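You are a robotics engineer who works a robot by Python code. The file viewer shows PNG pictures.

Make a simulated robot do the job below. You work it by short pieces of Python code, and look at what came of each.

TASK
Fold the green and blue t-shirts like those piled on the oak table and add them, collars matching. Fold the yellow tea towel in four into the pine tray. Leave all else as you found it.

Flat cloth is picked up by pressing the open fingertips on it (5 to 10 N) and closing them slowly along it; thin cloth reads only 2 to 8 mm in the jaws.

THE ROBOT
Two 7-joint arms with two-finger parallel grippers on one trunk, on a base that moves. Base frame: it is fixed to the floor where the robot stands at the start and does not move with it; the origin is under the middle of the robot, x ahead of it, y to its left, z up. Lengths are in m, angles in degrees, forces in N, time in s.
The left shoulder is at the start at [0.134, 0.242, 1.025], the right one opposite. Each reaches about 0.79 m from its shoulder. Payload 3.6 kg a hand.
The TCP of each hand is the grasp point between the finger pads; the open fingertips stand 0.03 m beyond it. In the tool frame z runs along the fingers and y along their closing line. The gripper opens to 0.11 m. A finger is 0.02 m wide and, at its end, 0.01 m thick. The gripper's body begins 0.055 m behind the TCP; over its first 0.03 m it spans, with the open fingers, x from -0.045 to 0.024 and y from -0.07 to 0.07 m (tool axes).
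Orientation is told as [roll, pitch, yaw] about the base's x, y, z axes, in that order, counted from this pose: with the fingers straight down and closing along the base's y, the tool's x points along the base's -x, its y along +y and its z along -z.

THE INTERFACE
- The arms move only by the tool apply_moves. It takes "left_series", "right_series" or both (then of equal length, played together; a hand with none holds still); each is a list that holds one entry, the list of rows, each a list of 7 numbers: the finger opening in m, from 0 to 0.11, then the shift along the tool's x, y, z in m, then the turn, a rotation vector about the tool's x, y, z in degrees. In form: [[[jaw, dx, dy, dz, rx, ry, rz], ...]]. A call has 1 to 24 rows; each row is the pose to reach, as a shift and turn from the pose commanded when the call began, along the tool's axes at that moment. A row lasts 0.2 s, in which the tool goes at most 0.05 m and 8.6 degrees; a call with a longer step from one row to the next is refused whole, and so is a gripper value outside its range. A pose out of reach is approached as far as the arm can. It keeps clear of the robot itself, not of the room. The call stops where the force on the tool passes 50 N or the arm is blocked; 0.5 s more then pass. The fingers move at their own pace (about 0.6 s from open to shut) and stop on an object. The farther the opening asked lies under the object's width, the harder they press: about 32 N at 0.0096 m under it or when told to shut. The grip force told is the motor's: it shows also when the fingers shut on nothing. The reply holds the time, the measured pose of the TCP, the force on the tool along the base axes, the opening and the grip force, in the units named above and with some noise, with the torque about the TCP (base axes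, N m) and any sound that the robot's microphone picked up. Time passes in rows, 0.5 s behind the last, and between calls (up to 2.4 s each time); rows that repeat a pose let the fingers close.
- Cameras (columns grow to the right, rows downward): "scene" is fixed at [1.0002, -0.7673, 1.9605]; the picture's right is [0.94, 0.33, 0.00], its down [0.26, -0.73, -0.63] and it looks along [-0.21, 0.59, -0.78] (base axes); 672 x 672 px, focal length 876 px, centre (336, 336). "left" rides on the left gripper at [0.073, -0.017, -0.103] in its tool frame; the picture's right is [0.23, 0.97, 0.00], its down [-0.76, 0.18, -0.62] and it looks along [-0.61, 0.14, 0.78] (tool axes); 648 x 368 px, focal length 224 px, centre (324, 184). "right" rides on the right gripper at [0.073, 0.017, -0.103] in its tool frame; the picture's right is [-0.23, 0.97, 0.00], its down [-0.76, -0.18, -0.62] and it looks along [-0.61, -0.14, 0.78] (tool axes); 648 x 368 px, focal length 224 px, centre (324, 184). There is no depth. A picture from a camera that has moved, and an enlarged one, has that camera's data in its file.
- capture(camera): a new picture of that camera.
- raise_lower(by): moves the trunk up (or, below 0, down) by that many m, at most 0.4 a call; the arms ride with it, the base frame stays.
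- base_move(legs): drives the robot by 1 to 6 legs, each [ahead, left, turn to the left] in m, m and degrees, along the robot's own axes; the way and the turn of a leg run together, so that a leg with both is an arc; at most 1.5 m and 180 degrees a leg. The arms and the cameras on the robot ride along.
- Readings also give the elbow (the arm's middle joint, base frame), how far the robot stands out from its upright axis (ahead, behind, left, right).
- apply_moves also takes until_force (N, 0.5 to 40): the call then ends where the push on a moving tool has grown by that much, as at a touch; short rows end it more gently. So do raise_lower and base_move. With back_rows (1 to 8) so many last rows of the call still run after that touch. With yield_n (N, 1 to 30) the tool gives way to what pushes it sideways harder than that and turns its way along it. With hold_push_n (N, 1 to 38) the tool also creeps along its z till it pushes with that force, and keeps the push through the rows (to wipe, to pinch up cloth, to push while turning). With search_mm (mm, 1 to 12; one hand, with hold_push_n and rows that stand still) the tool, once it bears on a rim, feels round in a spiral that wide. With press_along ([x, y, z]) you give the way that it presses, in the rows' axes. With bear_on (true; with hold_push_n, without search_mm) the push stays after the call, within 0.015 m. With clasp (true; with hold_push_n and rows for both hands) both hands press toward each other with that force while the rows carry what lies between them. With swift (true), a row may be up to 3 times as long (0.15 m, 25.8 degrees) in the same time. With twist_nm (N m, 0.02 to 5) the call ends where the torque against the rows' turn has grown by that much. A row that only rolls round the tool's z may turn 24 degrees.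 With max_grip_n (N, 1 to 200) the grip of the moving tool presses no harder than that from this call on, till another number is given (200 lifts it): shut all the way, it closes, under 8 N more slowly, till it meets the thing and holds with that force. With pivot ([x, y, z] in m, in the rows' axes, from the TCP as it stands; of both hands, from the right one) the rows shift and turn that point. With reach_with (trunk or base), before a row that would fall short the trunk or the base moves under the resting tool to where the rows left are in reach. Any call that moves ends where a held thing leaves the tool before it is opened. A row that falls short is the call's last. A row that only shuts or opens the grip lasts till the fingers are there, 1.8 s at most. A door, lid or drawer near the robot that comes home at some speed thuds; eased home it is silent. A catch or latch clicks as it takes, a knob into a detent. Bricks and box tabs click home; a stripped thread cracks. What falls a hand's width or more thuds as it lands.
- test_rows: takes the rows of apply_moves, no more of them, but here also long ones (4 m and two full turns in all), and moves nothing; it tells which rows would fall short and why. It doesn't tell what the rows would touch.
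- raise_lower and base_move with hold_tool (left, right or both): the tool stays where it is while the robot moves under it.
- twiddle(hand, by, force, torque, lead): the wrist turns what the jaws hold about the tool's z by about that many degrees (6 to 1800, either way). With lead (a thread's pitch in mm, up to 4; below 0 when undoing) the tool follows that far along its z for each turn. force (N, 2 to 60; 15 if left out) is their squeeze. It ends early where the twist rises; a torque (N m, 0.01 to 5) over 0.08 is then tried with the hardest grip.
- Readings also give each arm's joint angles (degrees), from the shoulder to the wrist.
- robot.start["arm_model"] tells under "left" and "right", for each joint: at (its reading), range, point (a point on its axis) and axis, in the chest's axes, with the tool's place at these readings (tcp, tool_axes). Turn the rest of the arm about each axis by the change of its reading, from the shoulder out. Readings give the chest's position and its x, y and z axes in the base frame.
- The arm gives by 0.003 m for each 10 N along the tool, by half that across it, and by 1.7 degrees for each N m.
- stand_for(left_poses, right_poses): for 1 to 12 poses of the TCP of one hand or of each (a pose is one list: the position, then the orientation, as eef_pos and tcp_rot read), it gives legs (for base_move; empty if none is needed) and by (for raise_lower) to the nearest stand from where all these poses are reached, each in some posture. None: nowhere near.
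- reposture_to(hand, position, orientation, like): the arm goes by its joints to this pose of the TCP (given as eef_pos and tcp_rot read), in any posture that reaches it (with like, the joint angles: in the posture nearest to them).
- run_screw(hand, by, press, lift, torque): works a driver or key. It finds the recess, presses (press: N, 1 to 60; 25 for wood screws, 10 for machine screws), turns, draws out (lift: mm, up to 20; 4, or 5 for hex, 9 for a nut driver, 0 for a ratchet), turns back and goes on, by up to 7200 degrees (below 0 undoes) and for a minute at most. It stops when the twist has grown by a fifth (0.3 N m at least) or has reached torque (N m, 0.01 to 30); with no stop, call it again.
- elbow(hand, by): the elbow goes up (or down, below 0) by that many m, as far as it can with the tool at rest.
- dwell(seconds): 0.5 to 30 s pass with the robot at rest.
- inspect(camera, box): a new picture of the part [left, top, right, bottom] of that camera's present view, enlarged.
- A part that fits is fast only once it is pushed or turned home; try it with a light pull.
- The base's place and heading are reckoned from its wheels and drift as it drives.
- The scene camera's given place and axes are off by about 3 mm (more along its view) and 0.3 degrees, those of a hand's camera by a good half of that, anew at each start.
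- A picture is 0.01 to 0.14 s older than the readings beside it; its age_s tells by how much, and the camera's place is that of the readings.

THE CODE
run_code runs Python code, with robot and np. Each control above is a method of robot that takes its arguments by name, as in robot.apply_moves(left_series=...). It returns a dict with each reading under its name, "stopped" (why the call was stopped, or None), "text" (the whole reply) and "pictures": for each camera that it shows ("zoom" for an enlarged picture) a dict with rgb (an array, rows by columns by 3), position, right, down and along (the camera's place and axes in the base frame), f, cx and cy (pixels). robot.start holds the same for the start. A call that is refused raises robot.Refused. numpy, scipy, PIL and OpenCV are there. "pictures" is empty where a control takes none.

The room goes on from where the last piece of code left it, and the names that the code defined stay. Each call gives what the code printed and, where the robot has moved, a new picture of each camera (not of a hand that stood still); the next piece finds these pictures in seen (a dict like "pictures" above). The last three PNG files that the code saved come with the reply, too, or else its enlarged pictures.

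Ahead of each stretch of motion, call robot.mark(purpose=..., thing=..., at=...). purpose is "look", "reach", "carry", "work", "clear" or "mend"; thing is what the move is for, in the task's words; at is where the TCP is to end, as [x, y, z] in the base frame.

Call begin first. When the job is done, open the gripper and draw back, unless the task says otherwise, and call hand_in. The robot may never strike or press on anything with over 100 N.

Request:
begin()

```text
The code runs in /workdir/runs/start0.
clock: 0.0
left_eef_pos: [0.504, 0.2698, 1.0397]
left_tcp_rot: [-0.3, -0.1, -0.2]
left_contact_force: [0.0, 0.0, 0.0]
left_moment: [0.0, 0.0, 0.0]
left_grip_width: 0.1099
left_gripper_force: 0.1
left_joint angles: [142.2, 52.3, -95.9, 102.1, 164.1, -133.4, 101.3]
left_elbow: [0.314, 0.4711, 1.141]
right_eef_pos: [0.382, -0.1537, 0.9782]
right_tcp_rot: [0.0, -0.1, 0.0]
right_contact_force: [0.0, 0.0, 0.0]
right_moment: [0.0, 0.0, 0.0]
right_grip_width: 0.1099
right_gripper_force: 0.0
right_joint angles: [125.0, 43.3, -75.0, 131.9, -107.6, 125.7, -131.6]
right_elbow: [0.3681, -0.4348, 1.1022]
trunk travel left (down, up): [-0.145, 0.618]
robot x, y, heading: [0.0023, -0.0057, 0.2]
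stands out: [0.56, 0.27, 0.54, 0.51]
chest position: [0.1158, 0.0001, 1.0312]
chest axes: [[0.9474, 0.0, -0.3201], [0.0, 1.0, 0.0], [0.3201, 0.0, 0.9474]]
at 0 s; pictures: scene, right, left
```

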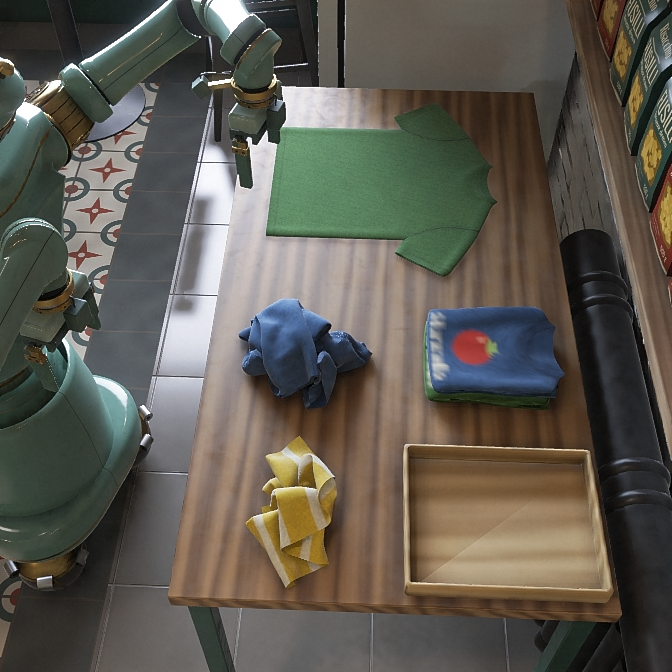

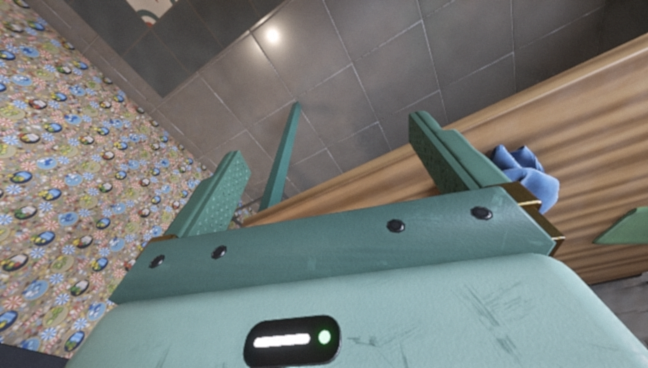

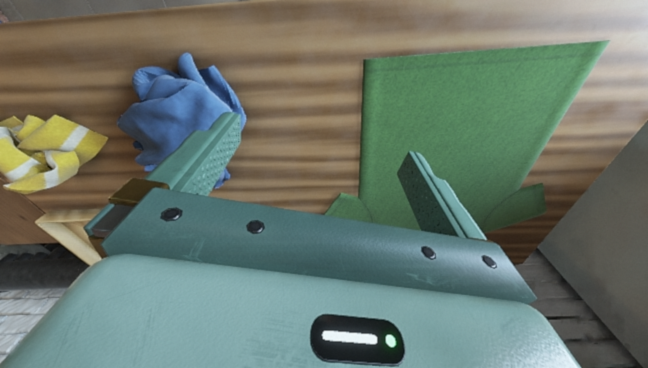

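```python
import numpy as np, cv2
from PIL import Image
print(robot.start.keys())
print(robot.start['text'])
for k,v in robot.start['pictures'].items():
    print(k,{a:b for a,b in v.items() if a!='rgb'})
print(robot.start['arm_model'])
r=robot.inspect(camera='scene',box=[410,280,580,430])
r=robot.inspect(camera='scene',box=[250,70,520,300])
r=robot.inspect(camera='scene',box=[220,280,390,430])
```

```text
dict_keys(['stopped', 'text', 'clock', 'left_eef_pos', 'left_tcp_rot', 'left_contact_force', 'left_moment', 'left_grip_width', 'left_gripper_force', 'left_joint angles', 'left_elbow', 'right_eef_pos', 'right_tcp_rot', 'right_contact_force', 'right_moment', 'right_grip_width', 'right_gripper_force', 'right_joint angles', 'right_elbow', 'trunk travel left (down, up)', 'robot x, y, heading', 'stands out', 'chest position', 'chest axes', 'pictures', 'arm_model'])
clock: 0.0
left_eef_pos: [0.504, 0.2698, 1.0397]
left_tcp_rot: [-0.3, -0.1, -0.2]
left_contact_force: [0.0, 0.0, 0.0]
left_moment: [0.0, 0.0, 0.0]
left_grip_width: 0.1099
left_gripper_force: 0.1
left_joint angles: [142.2, 52.3, -95.9, 102.1, 164.1, -133.4, 101.3]
left_elbow: [0.314, 0.4711, 1.141]
right_eef_pos: [0.382, -0.1537, 0.9782]
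right_tcp_rot: [0.0, -0.1, 0.0]
right_contact_force: [0.0, 0.0, 0.0]
right_moment: [0.0, 0.0, 0.0]
right_grip_width: 0.1099
right_gripper_force: 0.0
right_joint angles: [125.0, 43.3, -75.0, 131.9, -107.6, 125.7, -131.6]
right_elbow: [0.3681, -0.4348, 1.1022]
trunk travel left (down, up): [-0.145, 0.618]
robot x, y, heading: [0.0023, -0.0057, 0.2]
stands out: [0.56, 0.27, 0.54, 0.51]
chest position: [0.1158, 0.0001, 1.0312]
chest axes: [[0.9474, 0.0, -0.3201], [0.0, 1.0, 0.0], [0.3201, 0.0, 0.9474]]
scene {'position': array([ 1.0002, -0.7673,  1.9605]), 'right': array([0.9444, 0.3289, 0.    ]), 'down': array([ 0.2557, -0.734 , -0.6291]), 'along': array([-0.2069,  0.5941, -0.7773]), 'f': 875.6, 'cx': 336.0, 'cy': 336.0, 'age_s': 0.025}
right {'position': array([ 0.3095, -0.1366,  1.0809]), 'right': array([2.273e-01, 9.738e-01, 7.000e-04]), 'down': array([ 0.7598, -0.1778,  0.6254]), 'along': array([ 0.6091, -0.1417, -0.7804]), 'f': 223.8, 'cx': 324.0, 'cy': 184.0, 'age_s': 0.039}
left {'position': array([0.4309, 0.2532, 1.1428]), 'right': array([-0.2241,  0.9745, -0.0055]), 'down': array([0.7604, 0.1784, 0.6245]), 'along': array([ 0.6096,  0.1357, -0.7811]), 'f': 223.8, 'cx': 324.0, 'cy': 184.0, 'age_s': 0.034}
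{'left': {'at': [142.17, 52.31, -95.92, 102.08, 164.05, -133.35, 101.26], 'range': [[-66.0, 170.0], [-23.0, 147.0], [-147.0, 147.0], [2.0, 144.0], [-164.0, 164.0], [-164.0, 164.0], [-172.0, 172.0]], 'point': [[0.0192, 0.1736, 0.0001], [0.0192, 0.2417, 0.0001], [0.0543, 0.3157, 0.0453], [0.1526, 0.4708, 0.1672], [0.2103, 0.4196, 0.2254], [0.3029, 0.2707, 0.3126], [0.3207, 0.2704, 0.2605]], 'axis': [[0.0, -1.0, 0.0], [-0.7903, 0.0, 0.6128], [-0.3746, -0.7913, -0.4832], [0.736, 0.0631, -0.674], [-0.4729, 0.7603, -0.4452], [-0.9646, 0.1739, 0.1982], [-0.3231, 0.0052, 0.9464]], 'slides': [False, False, False, False, False, False, False], 'tcp': [0.3643, 0.2697, 0.1328], 'tool_axes': [[-0.9464, 0.0026, -0.3231], [0.0042, 1.0, -0.0041], [0.3231, -0.0052, -0.9464]]}, 'right': {'at': [125.02, 43.31, -75.03, 131.89, -107.62, 125.67, -131.59], 'range': [[-66.0, 170.0], [-23.0, 147.0], [-147.0, 147.0], [2.0, 144.0], [-164.0, 164.0], [-164.0, 164.0], [-172.0, 172.0]], 'point': [[0.0192, -0.1737, 0.0001], [0.0192, -0.2418, 0.0001], [0.075, -0.306, 0.0392], [0.2165, -0.4353, 0.1478], [0.2275, -0.3461, 0.1833], [0.2071, -0.1539, 0.215], [0.2249, -0.1539, 0.1629]], 'axis': [[0.0, -1.0, 0.0], [0.5745, 0.0, -0.8185], [0.5956, -0.686, 0.418], [-0.7, -0.188, 0.6889], [-0.1043, 0.9813, 0.1618], [-0.4517, 0.5743, -0.6828], [0.323, -0.0002, -0.9464]], 'slides': [False, False, False, False, False, False, False], 'tcp': [0.2685, -0.1539, 0.0352], 'tool_axes': [[-0.9464, -0.0006, -0.323], [-0.0005, 1.0, -0.0004], [0.323, -0.0002, -0.9464]]}}
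at 0 s; pictures: 002_zoom.png, 003_zoom.png, 004_zoom.png
```

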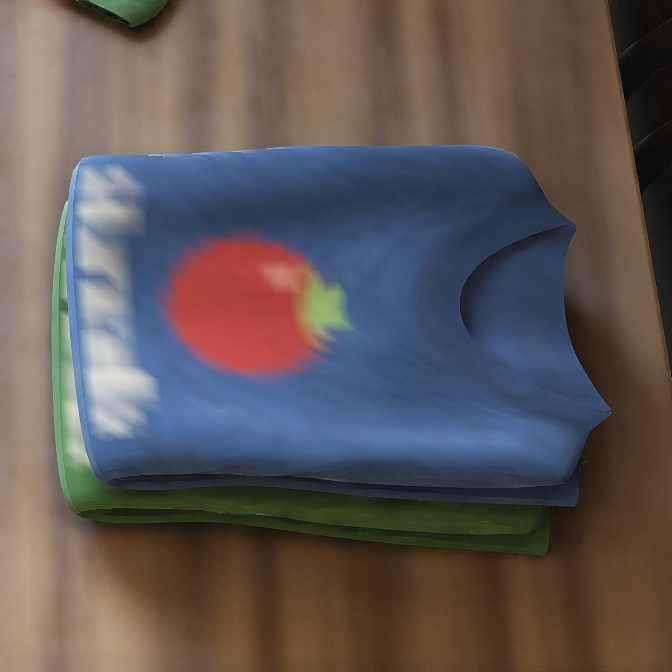

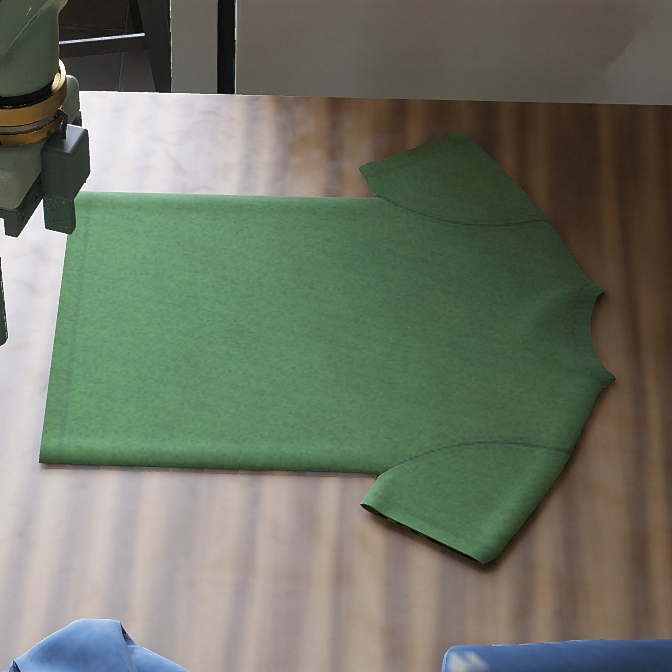

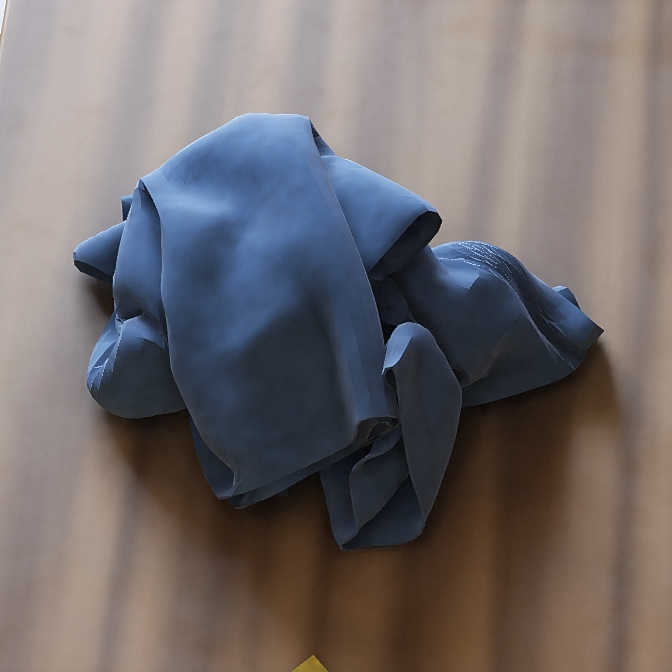

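```python
S0=robot.start['pictures']
def ray(c,u,v):
    d=np.array(c['along'])+np.array(c['right'])*(u-c['cx'])/c['f']+np.array(c['down'])*(v-c['cy'])/c['f']
    return np.array(c['position']),d/np.linalg.norm(d)
def onz(c,u,v,z):
    p,d=ray(c,u,v); return p+d*(z-p[2])/d[2]
def proj(c,P):
    q=np.array(P)-np.array(c['position'])
    z=q@np.array(c['along'])
    return np.stack([c['cx']+c['f']*(q@np.array(c['right']))/z,c['cy']+c['f']*(q@np.array(c['down']))/z],-1)
def tri(*obs):
    A=np.zeros((3,3));b=np.zeros(3)
    for c,u,v in obs:
        p,d=ray(c,u,v);M=np.eye(3)-np.outer(d,d);A+=M;b+=M@p
    P=np.linalg.solve(A,b)
    return P,[np.round(proj(c,P)-[u,v],1) for c,u,v in obs]
print(tri((S0['scene'],266,235.5),(S0['left'],363,59)))
print(tri((S0['scene'],281,127),(S0['left'],609,41)))
print(tri((S0['scene'],395,253.5),(S0['right'],594,242),(S0['left'],342,193)))
r=robot.inspect(camera='scene',box=[220,425,390,595])
r=robot.inspect(camera='scene',box=[415,340,495,420])
r=robot.inspect(camera='scene',box=[490,340,570,420])
```

```text
(array([0.47863481, 0.31971152, 0.78357108]), [array([-0.9,  0.4]), array([0.4, 1.3])])
(array([0.38072298, 0.64830088, 0.77303973]), [array([-0.3,  0.6]), array([0.8, 0.5])])
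(array([0.74206877, 0.32442292, 0.8074007 ]), [array([4.2, 4.8]), array([ 27.5, -16.9]), array([-17.3,  10.3])])
at 0 s; pictures: 005_zoom.png, 006_zoom.png, 007_zoom.png
```

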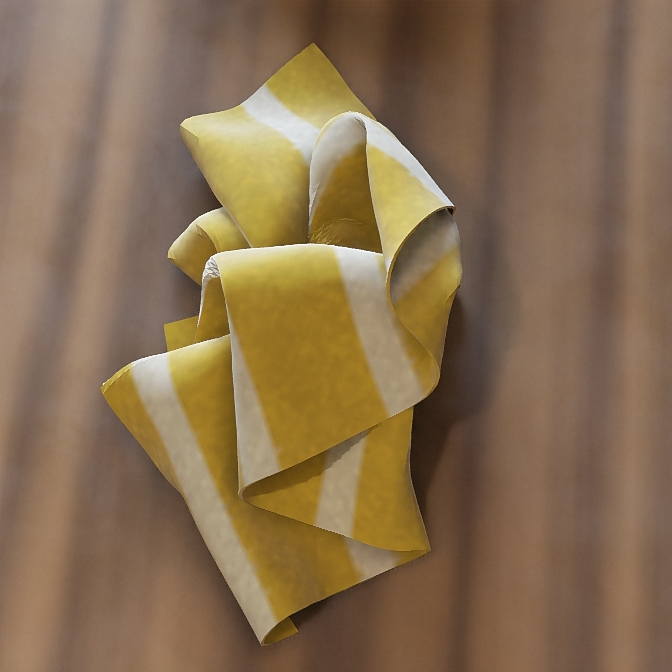

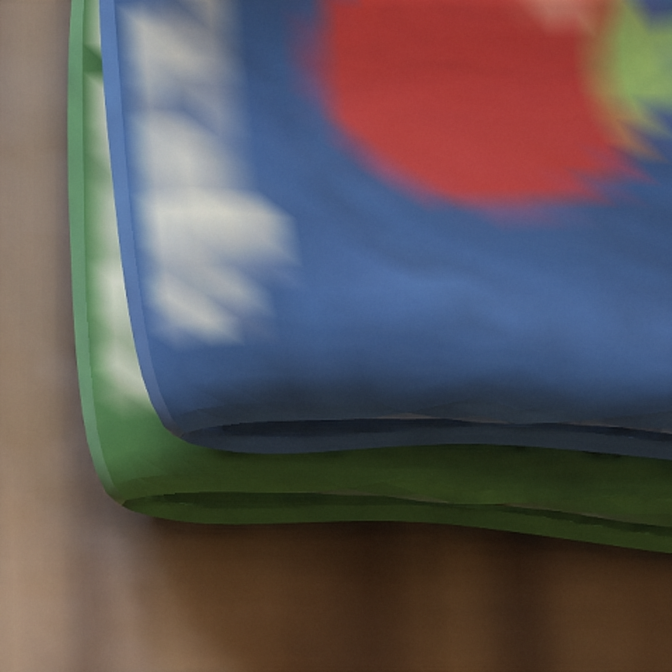

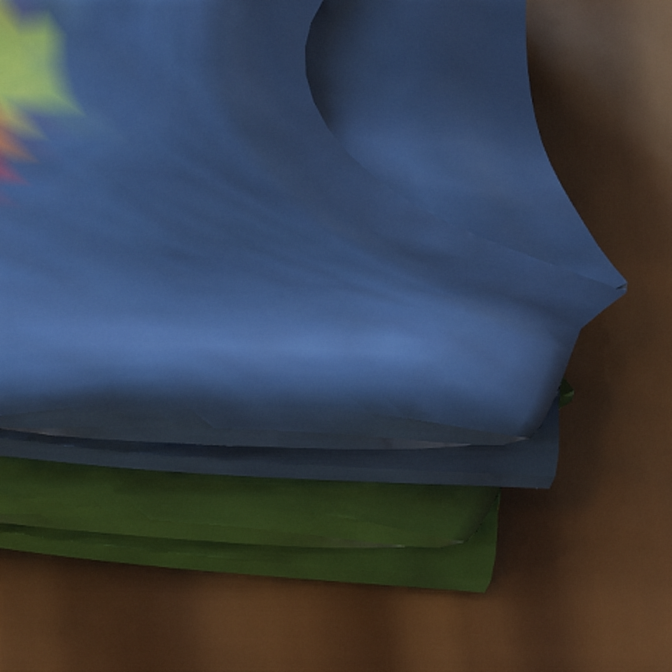

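```python
ZT=0.775
sc=S0['scene']
for n,p in dict(nl=(168,596),nr=(622,615),fr=(534,93),fl=(284,87),l=(226,240)).items():
    print(n,onz(sc,*p,ZT))
a=onz(sc,168,596,ZT);b=onz(sc,622,615,ZT);c=onz(sc,534,93,ZT);d=onz(sc,226,240,ZT)
print(np.degrees(np.arctan2(*(b-a)[1::-1])),np.degrees(np.arctan2(*(c-b)[1::-1])),np.degrees(np.arctan2(*(d-a)[1::-1])))
import time
```

```text
nl [ 0.61633983 -0.38237264  0.775     ]
nr [ 1.22214066 -0.20028943  0.775     ]
fr [0.87371507 0.94822884 0.775     ]
fl [0.33513605 0.78451082 0.775     ]
l [0.40842924 0.29255797 0.775     ]
16.72899868822313 106.87620521196612 107.12131074673538
at 0 s; pictures: none, as the robot has not moved
```

```python
TH=16.9
cu,su=np.cos(np.radians(TH)),np.sin(np.radians(TH))
RT=np.array([[cu,-su,0],[su,cu,0],[0,0,1.]])
def W(p): return np.asarray(p,float)@RT.T   # table->base
def T(p): return np.asarray(p,float)@RT     # base->table
def px2t(c,u,v,z=None): return T(onz(c,u,v,ZT if z is None else z))
def topview(c,u0,u1,v0,v1,z=None,res=0.001,name='top.png',grid=0.05,pts=None,gain=1.0):
    z=ZT if z is None else z
    us=np.arange(u0,u1,res);vs=np.arange(v1,v0,-res)
    U,V=np.meshgrid(us,vs)
    P=W(np.stack([U,V,np.full_like(U,z)],-1))
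    q=proj(c,P).astype(np.float32)
    dep=(P-np.array(c['position']))@np.array(c['along'])
    q[dep<0]=-100
    im=cv2.remap(np.ascontiguousarray(c['rgb']),q[...,0]-0.5,q[...,1]-0.5,cv2.INTER_CUBIC)
    if gain!=1: im=(255*(im/255.)**(1/gain)).astype(np.uint8)
    if grid:
        ov=im.copy()
        for g in np.arange(np.ceil(u0/grid)*grid,u1,grid):
            x=int(round((g-u0)/res));cv2.line(ov,(x,0),(x,im.shape[0]),(255,255,255),1)
        for g in np.arange(np.ceil(v0/grid)*grid,v1,grid):
            y=int(round((v1-g)/res));cv2.line(ov,(0,y),(im.shape[1],y),(255,255,255),1)
        im=cv2.addWeighted(ov,0.25,im,0.75,0)
        for g in np.arange(np.ceil(u0/grid)*grid,u1,grid):
            x=int(round((g-u0)/res));cv2.putText(im,'%.2f'%g,(x-14,10),0,0.35,(255,255,0),1)
        for g in np.arange(np.ceil(v0/grid)*grid,v1,grid):
            y=int(round((v1-g)/res));cv2.putText(im,'%.2f'%g,(0,y+3),0,0.35,(255,255,0),1)
    if pts is not None:
        for p in pts: cv2.circle(im,(int((p[0]-u0)/res),int((v1-p[1])/res)),4,(255,0,0),1)
    if name: Image.fromarray(im).save(name)
    return im
topview(sc,0.35,1.25,-0.62,0.72,res=0.0012);
for k in ['left','right']: print(T(robot.start[k+'_eef_pos']))
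```

```text
[0.5606655 0.1116344 1.0397   ]
[ 0.32082186 -0.25811049  0.9782    ]
at 0 s; pictures: top.png
```

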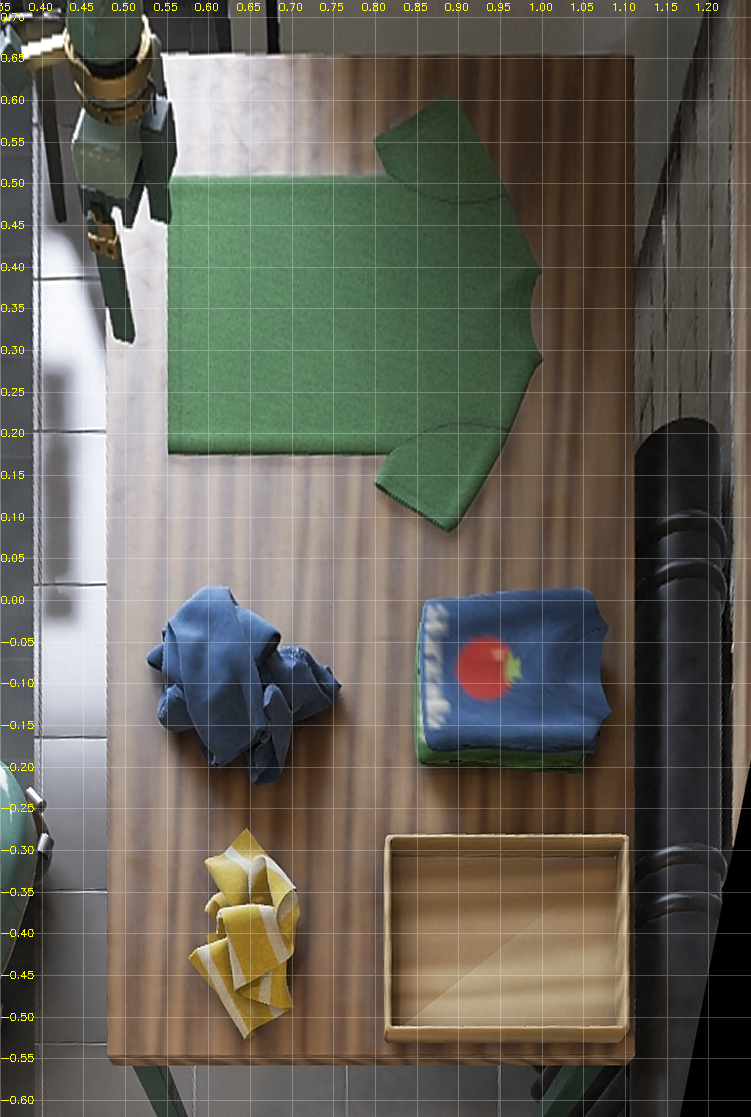

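```python
r=robot.inspect(camera='scene',box=[0,0,330,330])
r=robot.inspect(camera='scene',box=[0,280,330,610])
def pose(u,v,z,yaw=0,roll=0,pitch=0): return list(W([u,v,z]))+[roll,pitch,yaw+TH]
def sf(L,R):
    r=robot.stand_for(left_poses=L,right_poses=R); print(r['text'])
sf([pose(0.57,0.19,0.805),pose(0.9,0.58,0.805),pose(0.97,0.42,0.805)],[pose(0.9,0.1,0.805),pose(0.57,0.5,0.805),pose(0.97,0.27,0.805)])
sf([pose(0.85,-0.1,0.85)],[pose(1.05,-0.1,0.85)])
print([m for m in dir(robot) if not m.startswith('_')])
```

```text
legs: None
by: None
legs: None
by: None
['Refused', 'start']
at 0 s; pictures: scene, 008_zoom.png, 009_zoom.png
```

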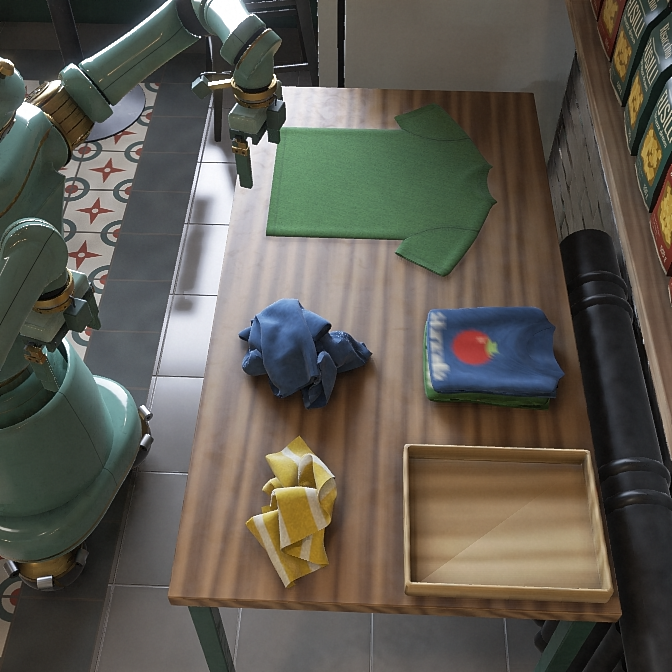

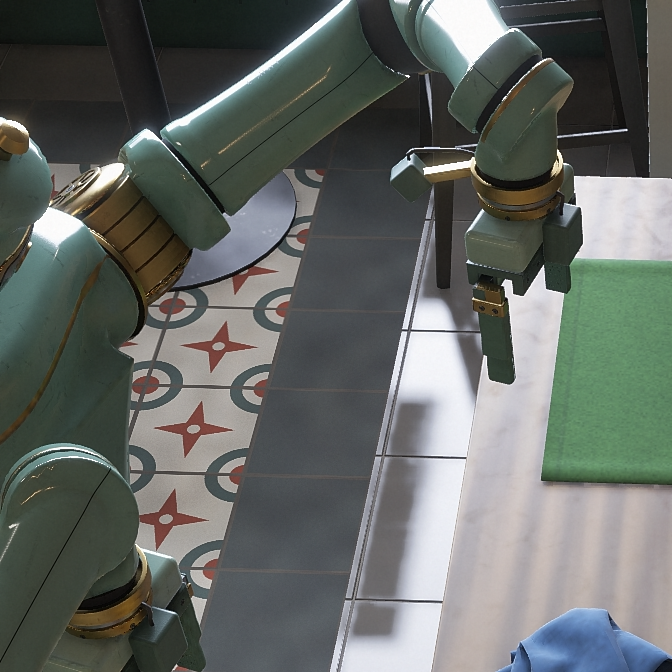

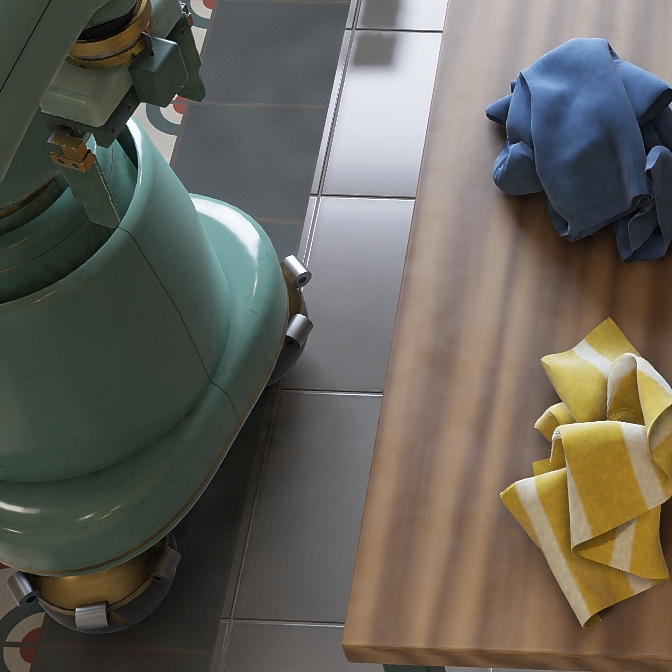

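```python
for u in [0.6,0.7,0.8,0.85,0.9,0.95,1.0,1.05]:
    r=robot.stand_for(right_poses=[pose(u,-0.1,0.805)]); print(u,r['legs'],r['by'])
for u in [0.6,0.7,0.8,0.85,0.9,0.95,1.0,1.05]:
    r=robot.stand_for(left_poses=[pose(u,0.45,0.805)]); print(u,r['legs'],r['by'])
from scipy.spatial.transform import Rotation as Rot, Slerp
AM=robot.start['arm_model']
for h in AM:
    p=np.array(AM[h]['point']);print(np.linalg.norm(p[3]-p[1]),np.linalg.norm(p[5]-p[3]),np.linalg.norm(np.array(AM[h]['tcp'])-p[5]))
```

```text
0.6 [[0.075, 0.075, 0.0]] 0.0
0.7 [[0.15, 0.15, 0.0]] 0.0
0.8 [[0.15, 0.075, 0.0], [0.0, 0.0, 15.0]] -0.1
0.85 [[0.225, 0.15, 0.0], [0.0, 0.0, 15.0]] 0.0
0.9 [[0.225, 0.15, 0.0], [0.0, 0.0, 30.0]] 0.0
0.95 [[0.3, 0.225, 0.0], [0.0, 0.0, 30.0]] 0.1
1.0 [[0.225, 0.15, 0.0], [0.0, 0.0, 60.0]] 0.0
1.05 [[0.3, 0.225, 0.0], [0.0, 0.0, 60.0]] 0.1
0.6 [] 0.0
0.7 [[0.075, 0.075, 0.0]] 0.0
0.8 [[0.15, 0.15, 0.0]] 0.0
0.85 [[0.15, 0.15, 0.0]] -0.1
0.9 [[0.225, 0.15, 0.0]] 0.0
0.95 [[0.3, 0.225, 0.0]] 0.1
1.0 [[0.3, 0.3, 0.0]] 0.1
1.05 [[0.3, 0.3, 0.0], [0.0, 0.0, -15.0]] 0.1
0.3133764190235124 0.28943265192441575 0.18999736840282816
0.31334458667735116 0.2894653001656675 0.1899947367692063
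at 0 s; pictures: scene
```

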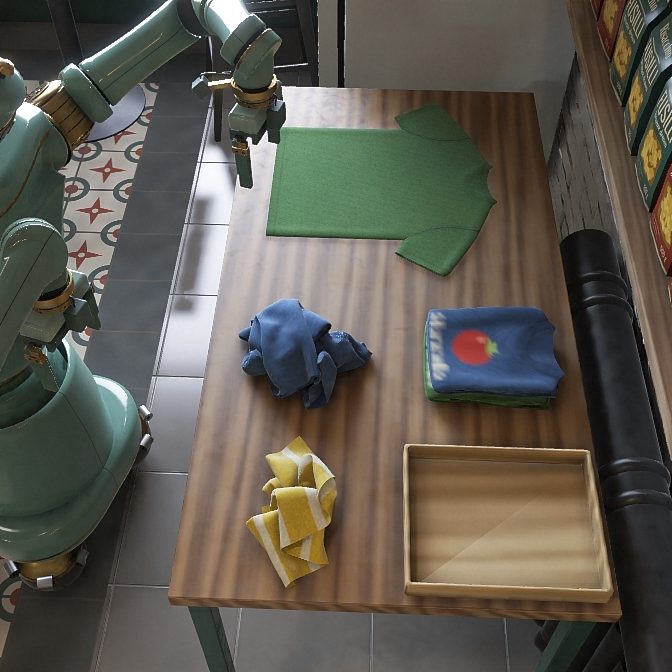

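```python
def zoom(box,cam='scene',name=None,gain=1.0):
    r=robot.inspect(camera=cam,box=[int(round(b)) for b in box]); c=r['pictures']['zoom']
    if name: Image.fromarray((255*(c['rgb']/255.)**(1/gain)).astype(np.uint8)).save(name)
    return c
c=zoom([372,0,672,300],name='a.png',gain=1.5)
c=zoom([372,300,672,600],name='b.png',gain=1.5)
c=zoom([150,0,400,250],name='c.png',gain=1.5)
for p in [(567,0),(620,180),(672,335)]: print(px2t(sc,*p))
print(px2t(sc,218,140,0), px2t(sc,120,110,0))
```

```text
[1.23468692 1.04836737 0.775     ]
[1.25658629 0.36510134 0.775     ]
[ 1.28068106 -0.04046501  0.775     ]
[0.21979261 1.4300957  0.        ] [-0.15820448  1.58665537  0.        ]
at 0 s; pictures: a.png, b.png, c.png
```

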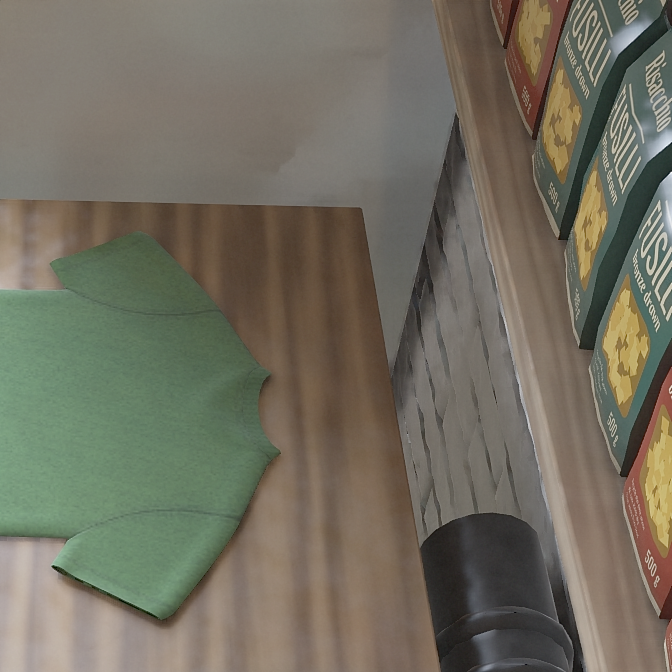

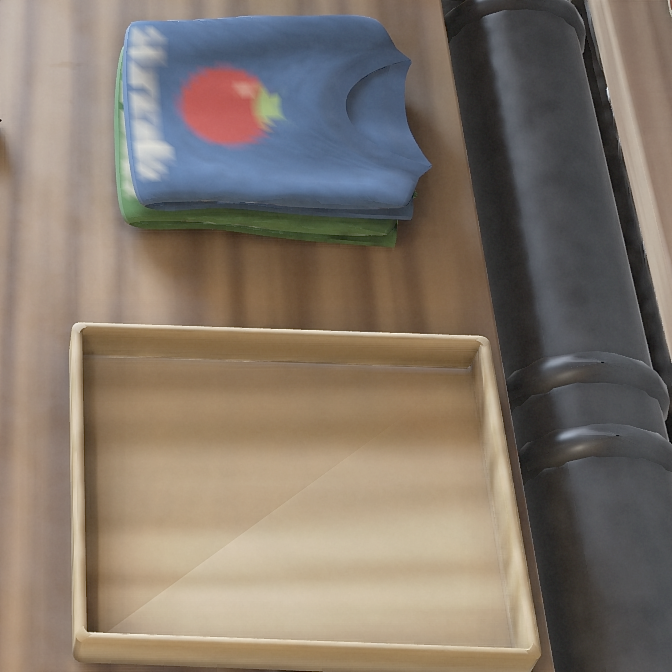

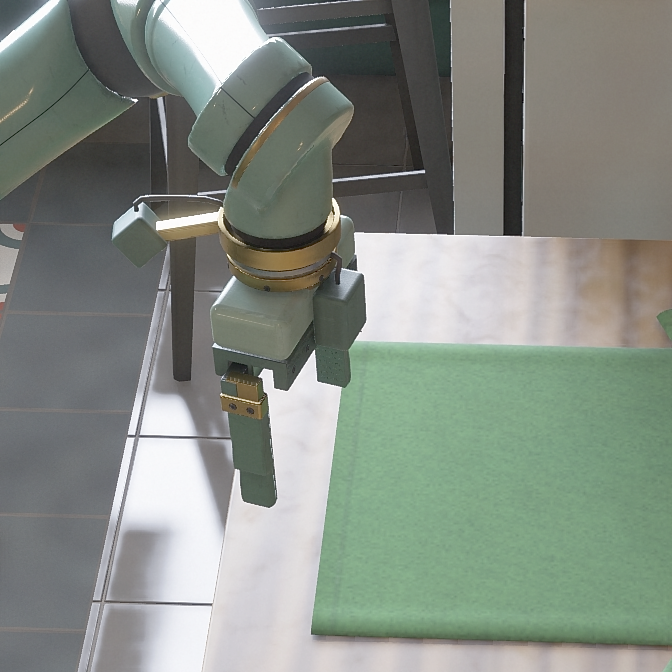

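```python
from scipy.optimize import least_squares
from scipy.interpolate import PchipInterpolator, CubicSpline
R0=np.diag([-1.,1,-1])
def rv(v): return Rot.from_rotvec(np.radians(np.asarray(v,float))).as_matrix()
def ori(yaw=0,lu=0,lv=0):
    # table-frame tool rotation: yaw, then the hand's body leans by lu toward +u, lv toward +v (deg)
    return rv([-lv,lu,0])@rv([0,0,yaw])@R0
def fk(h,q):
    m=AM[h];R=np.eye(3);t=np.zeros(3);pts=[]
    for i in range(7):
        p=np.array(m['point'][i]);a=np.array(m['axis'][i]);a=a/np.linalg.norm(a)
        pts.append(R@p+t)
        Ri=cv2.Rodrigues(a*np.radians(q[i]-m['at'][i]))[0]
        t=t+R@(p-Ri@p);R=R@Ri
    return R@np.array(m['tcp'])+t,R@np.array(m['tool_axes']).T,np.array(pts)
def chest_at(u,v,hd,dz=0,fw=0.1158,tilt=18.67):
    Rz=rv([0,0,hd]);return np.array([u,v,0])+Rz@np.array([fw,0,1.0312+dz]),Rz@rv([0,tilt,0])
def ik(h,p,R,ch,q0):
    cp,cR=ch;pc=cR.T@(np.array(p)-cp);Rc=cR.T@R
    rg=np.array(AM[h]['range']);q0=np.clip(q0,rg[:,0]+1,rg[:,1]-1)
    def f(q):
        a,B,_=fk(h,q)
        return np.r_[(a-pc)*1000,np.degrees(cv2.Rodrigues(B@Rc.T)[0].ravel())*3,(q-q0)*0.01,((q-rg.mean(1))/(rg[:,1]-rg[:,0])*2)**8*0.6]
    s=least_squares(f,q0,bounds=(rg[:,0],rg[:,1]),max_nfev=150)
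    a,B,pts=fk(h,s.x)
    return s.x,np.linalg.norm(s.fun[:6]),pts@cR.T+cp
np.set_printoptions(precision=3,suppress=True,linewidth=160)
def chain(h,poses,ch,q=None):
    q=np.array(AM[h]['at']) if q is None else np.array(q)
    for p,R in poses:
        q,e,pts=ik(h,p,R,ch,q)
        print(h,np.array(p),'err %.1f'%e,np.round(q),'elb',pts[3])
    return q
for ch in [chest_at(0.24,0.33,25),chest_at(0.25,0.342,0)]:
    print()
    chain('right',[([0.885,0.105,0.805],ori()),([0.885,0.25,0.93],ori(0,0,25)),([0.885,0.39,0.81],ori(0,0,45)),([0.885,0.58,0.805],ori()),([0.885,0.29,0.81],ori(0,0,-45))],ch)
    chain('left',[([0.58,0.185,0.805],ori()),([0.58,0.32,0.81],ori(0,0,45)),([0.58,0.5,0.805],ori()),([0.58,0.37,0.81],ori(0,0,-45))],ch)
```

```text
right [0.885 0.105 0.805] err 0.0 [ 112.   81.  -99.  101. -122.  101. -167.] elb [ 0.661 -0.076  1.025]
right [0.885 0.25  0.93 ] err 0.0 [ 140.   43. -122.   92. -125.  129. -161.] elb [0.742 0.081 1.14 ]
right [0.885 0.39  0.81 ] err 0.0 [ 118.    5. -131.   56. -124.  133. -163.] elb [0.748 0.295 1.056]
right [0.885 0.58  0.805] err 0.0 [ 109.   -3. -103.   34. -110.  100. -149.] elb [0.725 0.34  1.023]
right [0.885 0.29  0.81 ] err 0.0 [  92.   74.  -85.  100.  -76.   56. -160.] elb [ 0.688 -0.05   0.996]
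left [0.58  0.185 0.805] err 75.0 [ 92. -23. -90.  96. 103. -95. 122.] elb [0.562 0.583 0.948]
left [0.58 0.32 0.81] err 0.0 [ 74.   5. -78. 117.  93. -80. 100.] elb [0.497 0.716 0.853]
left [0.58  0.5   0.805] err 0.0 [ 108.   15.  -96.  123.  119. -103.  116.] elb [0.518 0.782 1.019]
left [0.58 0.37 0.81] err 48.4 [ 103.  -23.  -97.   96.  161. -164.  169.] elb [0.571 0.587 0.995]

right [0.885 0.105 0.805] err 0.0 [ 113.   36. -103.   78. -113.   96. -168.] elb [ 0.652 -0.061  1.04 ]
right [0.885 0.25  0.93 ] err 0.1 [ 137.   -5. -132.   56.  -95.  113. -172.] elb [0.665 0.149 1.155]
right [0.885 0.39  0.81 ] err 51.4 [ 108.  -23. -108.   36. -150.  131. -172.] elb [0.66  0.248 1.013]
right [0.885 0.58  0.805] err 75.7 [ 104.  -23.  -90.   38. -120.   83. -142.] elb [0.659 0.249 1.002]
right [0.885 0.29  0.81 ] err 0.0 [  88.   28.  -70.   75.  -96.   76. -165.] elb [ 0.657 -0.023  0.933]
left [0.58  0.185 0.805] err 0.0 [111. -19. -97.  96. 122. -98. 144.] elb [0.67  0.457 1.036]
left [0.58 0.32 0.81] err 0.0 [ 80.  34. -84. 143.  74. -69. 126.] elb [0.625 0.736 0.895]
left [0.58  0.5   0.805] err 18.0 [  91.   43.  -81.  144.  127. -123.  143.] elb [0.622 0.776 0.956]
left [0.58 0.37 0.81] err 0.0 [ 124.  -17. -115.  106.  160. -124.  156.] elb [0.668 0.469 1.091]
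at 0 s; pictures: none, as the robot has not moved
```

```python
def rotm(a,th):
    th=np.asarray(th);K=np.array([[0,-a[2],a[1]],[a[2],0,-a[0]],[-a[1],a[0],0]])
    return np.eye(3)+np.sin(th)[...,None,None]*K+(1-np.cos(th))[...,None,None]*(K@K)
def pk1(a,p,q):
    p=p-(p@a)[...,None]*a;q=q-(q@a)[...,None]*a
    return np.arctan2(np.cross(p,q)@a,(p*q).sum(-1))
def sph(a1,a2,a3,R,sg):
    q=R@a3;p=np.broadcast_to(a3,q.shape);c=a1@a2
    al=(c*(p@a2)-q@a1)/(c*c-1);be=(c*(q@a1)-p@a2)/(c*c-1);x=np.cross(a1,a2)
    g2=(1-al**2-be**2-2*al*be*c)/(x@x);ok=g2>=0
    z=al[:,None]*a1+be[:,None]*a2+sg*np.sqrt(np.abs(g2))[:,None]*x
    t2=pk1(a2,p,z);t1=pk1(a1,z,q)
    Rr=np.swapaxes(rotm(a1,t1)@rotm(a2,t2),1,2)@R
    e=np.cross(a3,a2);t3=pk1(a3,np.broadcast_to(e,q.shape),Rr@e)
    return np.stack([t1,t2,t3],1),ok
def nrm(v): v=np.asarray(v,float);return v/np.linalg.norm(v,axis=-1,keepdims=True)
SW=np.radians(np.arange(0,360,10.))
def ikall(h,p,R,ch):
    m=AM[h];P=np.array(m['point']);A=nrm(m['axis']);TA=np.array(m['tool_axes']).T
    cp,cR=ch;pc=cR.T@(np.array(p)-cp);Rc=cR.T@R
    w=pc-0.19*Rc[:,2];s=P[1];d=np.linalg.norm(w-s)
    t4=np.radians(np.linspace(2,144,72)-m['at'][3]);w4=rotm(A[3],t4)@(P[5]-P[3])+P[3]-s;dd=np.linalg.norm(w4,axis=1)
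    i0=dd.argmax()
    if d>dd.max()-0.004 or d<dd[-1]: return None
    t=np.interp(-d,-dd[i0:],t4[i0:]);R4=rotm(A[3],t);w0=R4@(P[5]-P[3])+P[3]-s
    n=nrm(w-s);ax=np.cross(nrm(w0),n);Ra=rotm(nrm(ax),np.arctan2(np.linalg.norm(ax),nrm(w0)@n))
    Rs=rotm(n,SW)@Ra;rg=np.array(m['range']);out=[]
    el=(Rs@(P[3]-s)+s)@cR.T+cp
    Rw=np.swapaxes(Rs@R4,1,2)@(Rc@TA.T)
    for s1 in (1,-1):
        qa,o1=sph(A[0],A[1],A[2],Rs,s1)
        for s2 in (1,-1):
            qb,o2=sph(A[4],A[5],A[6],Rw,s2)
            q=np.degrees(np.c_[qa,np.full(len(SW),t),qb])+m['at'];q=(q+180)%360-180
            mg=np.minimum(q-rg[:,0],rg[:,1]-q).min(1)
            ok=o1&o2&(mg>0)&(el[:,2]>0.89)&(np.sign(q[:,5])==np.sign(m['at'][5]))&(q[:,2]<0)
            out.append(np.c_[q,mg,el][ok])
    out=np.vstack(out)
    if not len(out): return None
    return dict(q=out[:,:7],mg=out[:,7],el=out[:,8:],sh=cR@s+cp,w=cR@w+cp,p=np.array(p),R=R)
def armpts(s,i):
    e=s['el'][i];t=np.linspace(0,1,7)[:,None];R=s['R'];p=s['p']
    P=np.vstack([s['sh']+(e-s['sh'])*t,e+(s['w']-e)*t,p+np.array([[0,0,-.13],[-.01,.04,-.08],[-.01,-.04,-.08],[.073,0,-.103],[0,0,0],[0,0,-.03]])@R.T])
    return P,np.r_[[.055]*7,[.045]*7,.04,.035,.035,.025,.015,.015]
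def pairclear(a,b):
    best=-1
    for i in np.argsort(-a['mg'])[:5:2]:
        for j in np.argsort(-b['mg'])[:5:2]:
            P,r=armpts(a,i);Q,s=armpts(b,j)
            best=max(best,(np.linalg.norm(P[:,None]-Q[None],axis=2)-r[:,None]-s[None]).min())
    return best
def score(seq,ch):
    mg=99;cl=1
    for L,Rr in seq:
        a=ikall('left',*L,ch) if L else 0;b=ikall('right',*Rr,ch) if Rr else 0
        if a is None or b is None: return None
        for s in (a,b):
            if s: mg=min(mg,s['mg'].max())
        if a and b: cl=min(cl,pairclear(a,b))
    return mg,cl
def search(seq,us=(0.16,0.2,0.24,0.28),vs=np.arange(0.1,0.55,0.05),hs=(-30,-15,0,15,30),dzs=(0,0.1),n=8,**k):
    res=[]
    for u in us:
        for v in vs:
            for hd in hs:
                for dz in dzs:
                    s=score(seq,chest_at(u,v,hd,dz,**k))
                    if s: res.append((min(s[0],s[1]*400),u,v,hd,dz,*s))
    res.sort(reverse=True);print(len(res));print(np.array(res[:n]))
for yf in (0,180):
  for tl in (45,25):
    print('yaw',yf,'tilt',tl)
    f1=[(([0.58,0.185,0.805],ori()),([0.885,0.105,0.805],ori(yf))),(([0.58,0.33,0.81],ori(0,0,tl)),([0.885,0.40,0.81],ori(yf,0,tl)))]
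    search(f1)
```

```text
yaw 0 tilt 45
0
[]
yaw 0 tilt 25
2
[[ 3.574  0.28   0.25  15.     0.     3.574  0.075]
 [ 2.68   0.28   0.2   30.     0.1    2.68   0.093]]
yaw 180 tilt 45
0
[]
yaw 180 tilt 25
2
[[ 3.758  0.28   0.25  15.     0.     3.758  0.075]
 [ 2.68   0.28   0.2   30.     0.1    2.68   0.093]]
at 0 s; pictures: none, as the robot has not moved
```

```python
for lu in (-25,):
  for tl in (45,30):
    print('right far; lu',lu,'tilt',tl)
    f1=[(([0.59,0.185,0.805],ori()),([0.87,0.11,0.805],ori(0))),(([0.59,0.33,0.81],ori(0,0,tl)),([0.86,0.40,0.81],ori(0,lu,tl)))]
    search(f1,n=5)
    print('left far')
    f1=[(([0.87,0.11,0.805],ori(0)),([0.59,0.185,0.805],ori())),(([0.86,0.40,0.81],ori(0,0,tl)),([0.59,0.33,0.81],ori(0,0,tl)))]
    search(f1,n=5,hs=(-45,-30,-15,0,15))
```

```text
right far; lu -25 tilt 45
3
[[ 2.201  0.28   0.2   30.     0.1    2.201  0.091]
 [ 1.785  0.28   0.15  30.     0.     1.785  0.068]
 [ 0.026  0.24   0.2   30.     0.1    0.026  0.063]]
left far
0
[]
right far; lu -25 tilt 30
17
[[10.814  0.28   0.15  30.     0.1   10.814  0.087]
 [ 8.245  0.24   0.15  30.     0.1    8.245  0.062]
 [ 7.517  0.28   0.25  15.     0.1    7.517  0.085]
 [ 7.441  0.28   0.15  30.     0.     7.441  0.094]
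 [ 6.683  0.24   0.15  30.     0.     6.683  0.079]]
left far
2
[[  4.666   0.28    0.45  -30.      0.      4.666   0.089]
 [  1.52    0.28    0.35  -15.      0.      1.52    0.078]]
at 0 s; pictures: none, as the robot has not moved
```

```python
acc={}
t0=time.time()
for h in ('left','right'):
  for u in (0.92,0.98,1.04,1.1):
    for v in (-0.45,-0.25,-0.05,0.15,0.35):
        if time.time()-t0>100: break
        r=robot.stand_for(**{h+'_poses':[pose(u,v,0.805,yaw=-60 if h=='left' else 60)]})
        if r['legs'] is None: continue
        L=np.array(r['legs']).sum(0) if len(r['legs']) else np.zeros(3)
        k=(r['by'],round(L[2]-TH));uu=round(T([L[0],L[1],0])[0],3)
        acc.setdefault(k,set()).add(float(uu))
for k in sorted(acc): print(k,sorted(acc[k]))
print(time.time()-t0)
```

```text
(-0.1, -77) [0.243]
(-0.1, -32) [0.2]
(-0.1, -17) [0.45]
(-0.1, 73) [0.45]
(0.0, -77) [0.293]
(0.0, -47) [0.265]
(0.0, -32) [0.259, 0.265]
(0.0, -17) [0.259, 0.265]
(0.0, 13) [0.259, 0.265]
(0.0, 43) [0.231, 0.237, 0.253, 0.259, 0.265]
(0.1, -77) [0.359, 0.374]
(0.1, -47) [0.337, 0.352]
(0.1, -32) [0.374]
(0.1, -17) [0.374]
(0.1, -2) [0.396]
(0.1, 43) [0.337, 0.346, 0.352, 0.374]
(0.1, 73) [0.359, 0.374]
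6.6248908042907715
at 0 s; pictures: scene
```

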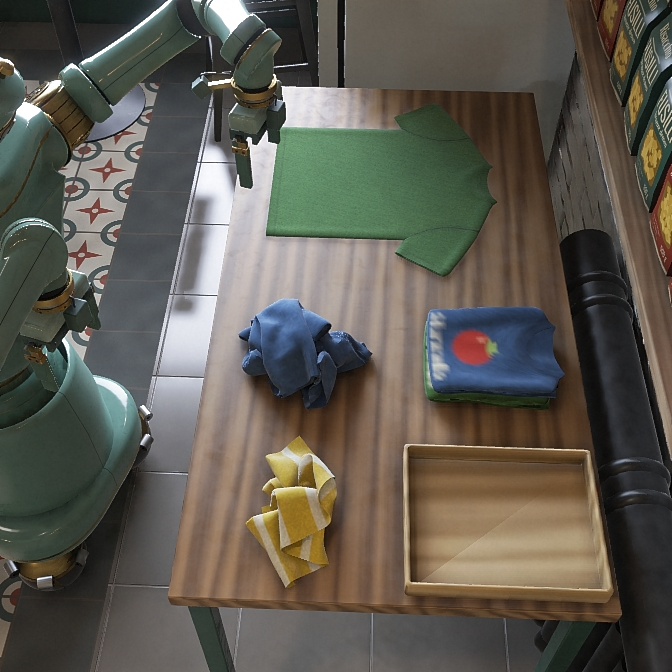

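```python
robot.mark(purpose='reach',thing='green t-shirt',at=list(W([0.58,0.185,0.85])))
ST=robot.raise_lower(by=0.1)
print(ST['text'])
```

```text
clock: 1.8
left_eef_pos: [0.5047, 0.2696, 1.1384]
left_tcp_rot: [-0.3, -0.2, -0.2]
left_contact_force: [-0.5, 0.1, -0.1]
left_moment: [-0.01, -0.06, -0.01]
left_grip_width: 0.1099
left_gripper_force: 0.1
left_joint angles: [142.1, 45.8, -110.3, 92.2, 159.7, -122.0, 85.5]
left_elbow: [0.2799, 0.4462, 1.272]
right_eef_pos: [0.3827, -0.1537, 1.0765]
right_tcp_rot: [-0.2, 0.1, 0.1]
right_contact_force: [0.3, 0.0, 0.2]
right_moment: [-0.01, 0.04, -0.01]
right_grip_width: 0.1099
right_gripper_force: 0.1
right_joint angles: [125.2, 42.9, -87.0, 124.1, -104.9, 118.2, -137.1]
right_elbow: [0.32, -0.433, 1.2258]
trunk travel left (down, up): [-0.245, 0.518]
robot x, y, heading: [0.0023, -0.0057, 0.2]
stands out: [0.56, 0.27, 0.52, 0.5]
chest position: [0.0744, 0.0001, 1.1299]
chest axes: [[0.9789, 0.0, -0.2045], [0.0, 1.0, -0.0001], [0.2045, 0.0001, 0.9789]]
at 2 s; pictures: scene, right, left
```

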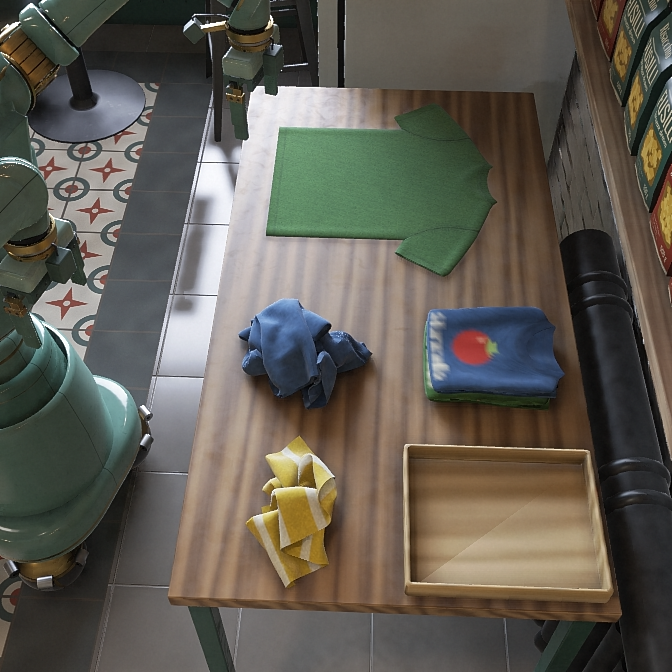

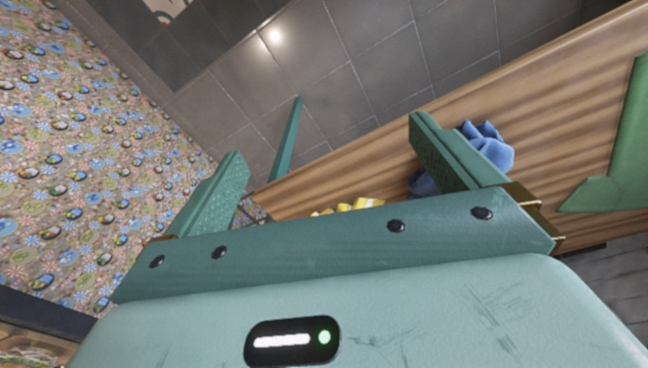

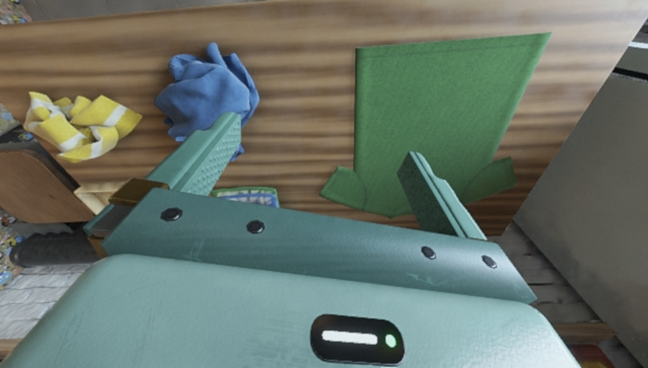

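```python
S1=dict(seen)
c=zoom([500,270,648,368],'left',name='a.png',gain=1.6)
for p in [(545,323),(610,325),(545,340),(620,342)]:
    o,d=ray(S1['left'],*p);o=T(o);d=T(d)
    n=np.cross(T(ray(sc,567,0)[1]),T(ray(sc,672,335)[1]));t=((T(sc['position'])-o)@n)/(d@n);print(o+t*d)
print(T(tri((sc,266,235.5),(S0['left'],363,59),(S1['left'],355.5,47.5))[0]))
print(T(tri((sc,280,127),(S0['left'],609,41),(S1['left'],551,32))[0]))
K=dict(fw=0.0744,tilt=11.8)
for tl in (45,30):
    print('right far; tilt',tl)
    f1=[(([0.59,0.185,0.805],ori()),([0.87,0.11,0.805],ori(0))),(([0.59,0.33,0.81],ori(0,0,tl)),([0.86,0.40,0.81],ori(0,-15,tl)))]
    search(f1,n=5,us=(0.26,0.30,0.33),dzs=(0.1,),hs=(0,10,20,30,40),**K)
    print('left far')
    f1=[(([0.87,0.11,0.805],ori(0)),([0.59,0.185,0.805],ori())),(([0.86,0.40,0.81],ori(0,0,tl)),([0.59,0.33,0.81],ori(0,0,tl)))]
    search(f1,n=5,us=(0.26,0.30,0.33),dzs=(0.1,),hs=(-40,-30,-20,-10,0),**K)
```

```text
[1.13  0.612 1.024]
[1.119 0.745 1.035]
[1.111 0.573 1.064]
[1.101 0.717 1.073]
[0.55  0.166 0.784]
[0.551 0.499 0.781]
right far; tilt 45
0
[]
left far
0
[]
right far; tilt 30
11
[[ 7.148  0.33   0.15  40.     0.1    7.148  0.11 ]
 [ 6.507  0.33   0.2   30.     0.1    6.507  0.107]
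 [ 5.518  0.33   0.25  20.     0.1    5.518  0.106]
 [ 5.054  0.3    0.2   30.     0.1    5.054  0.11 ]
 [ 4.95   0.3    0.25  20.     0.1    4.95   0.099]]
left far
1
[[  0.334   0.33    0.3   -10.      0.1     0.334   0.109]]
at 2 s; pictures: a.png
```

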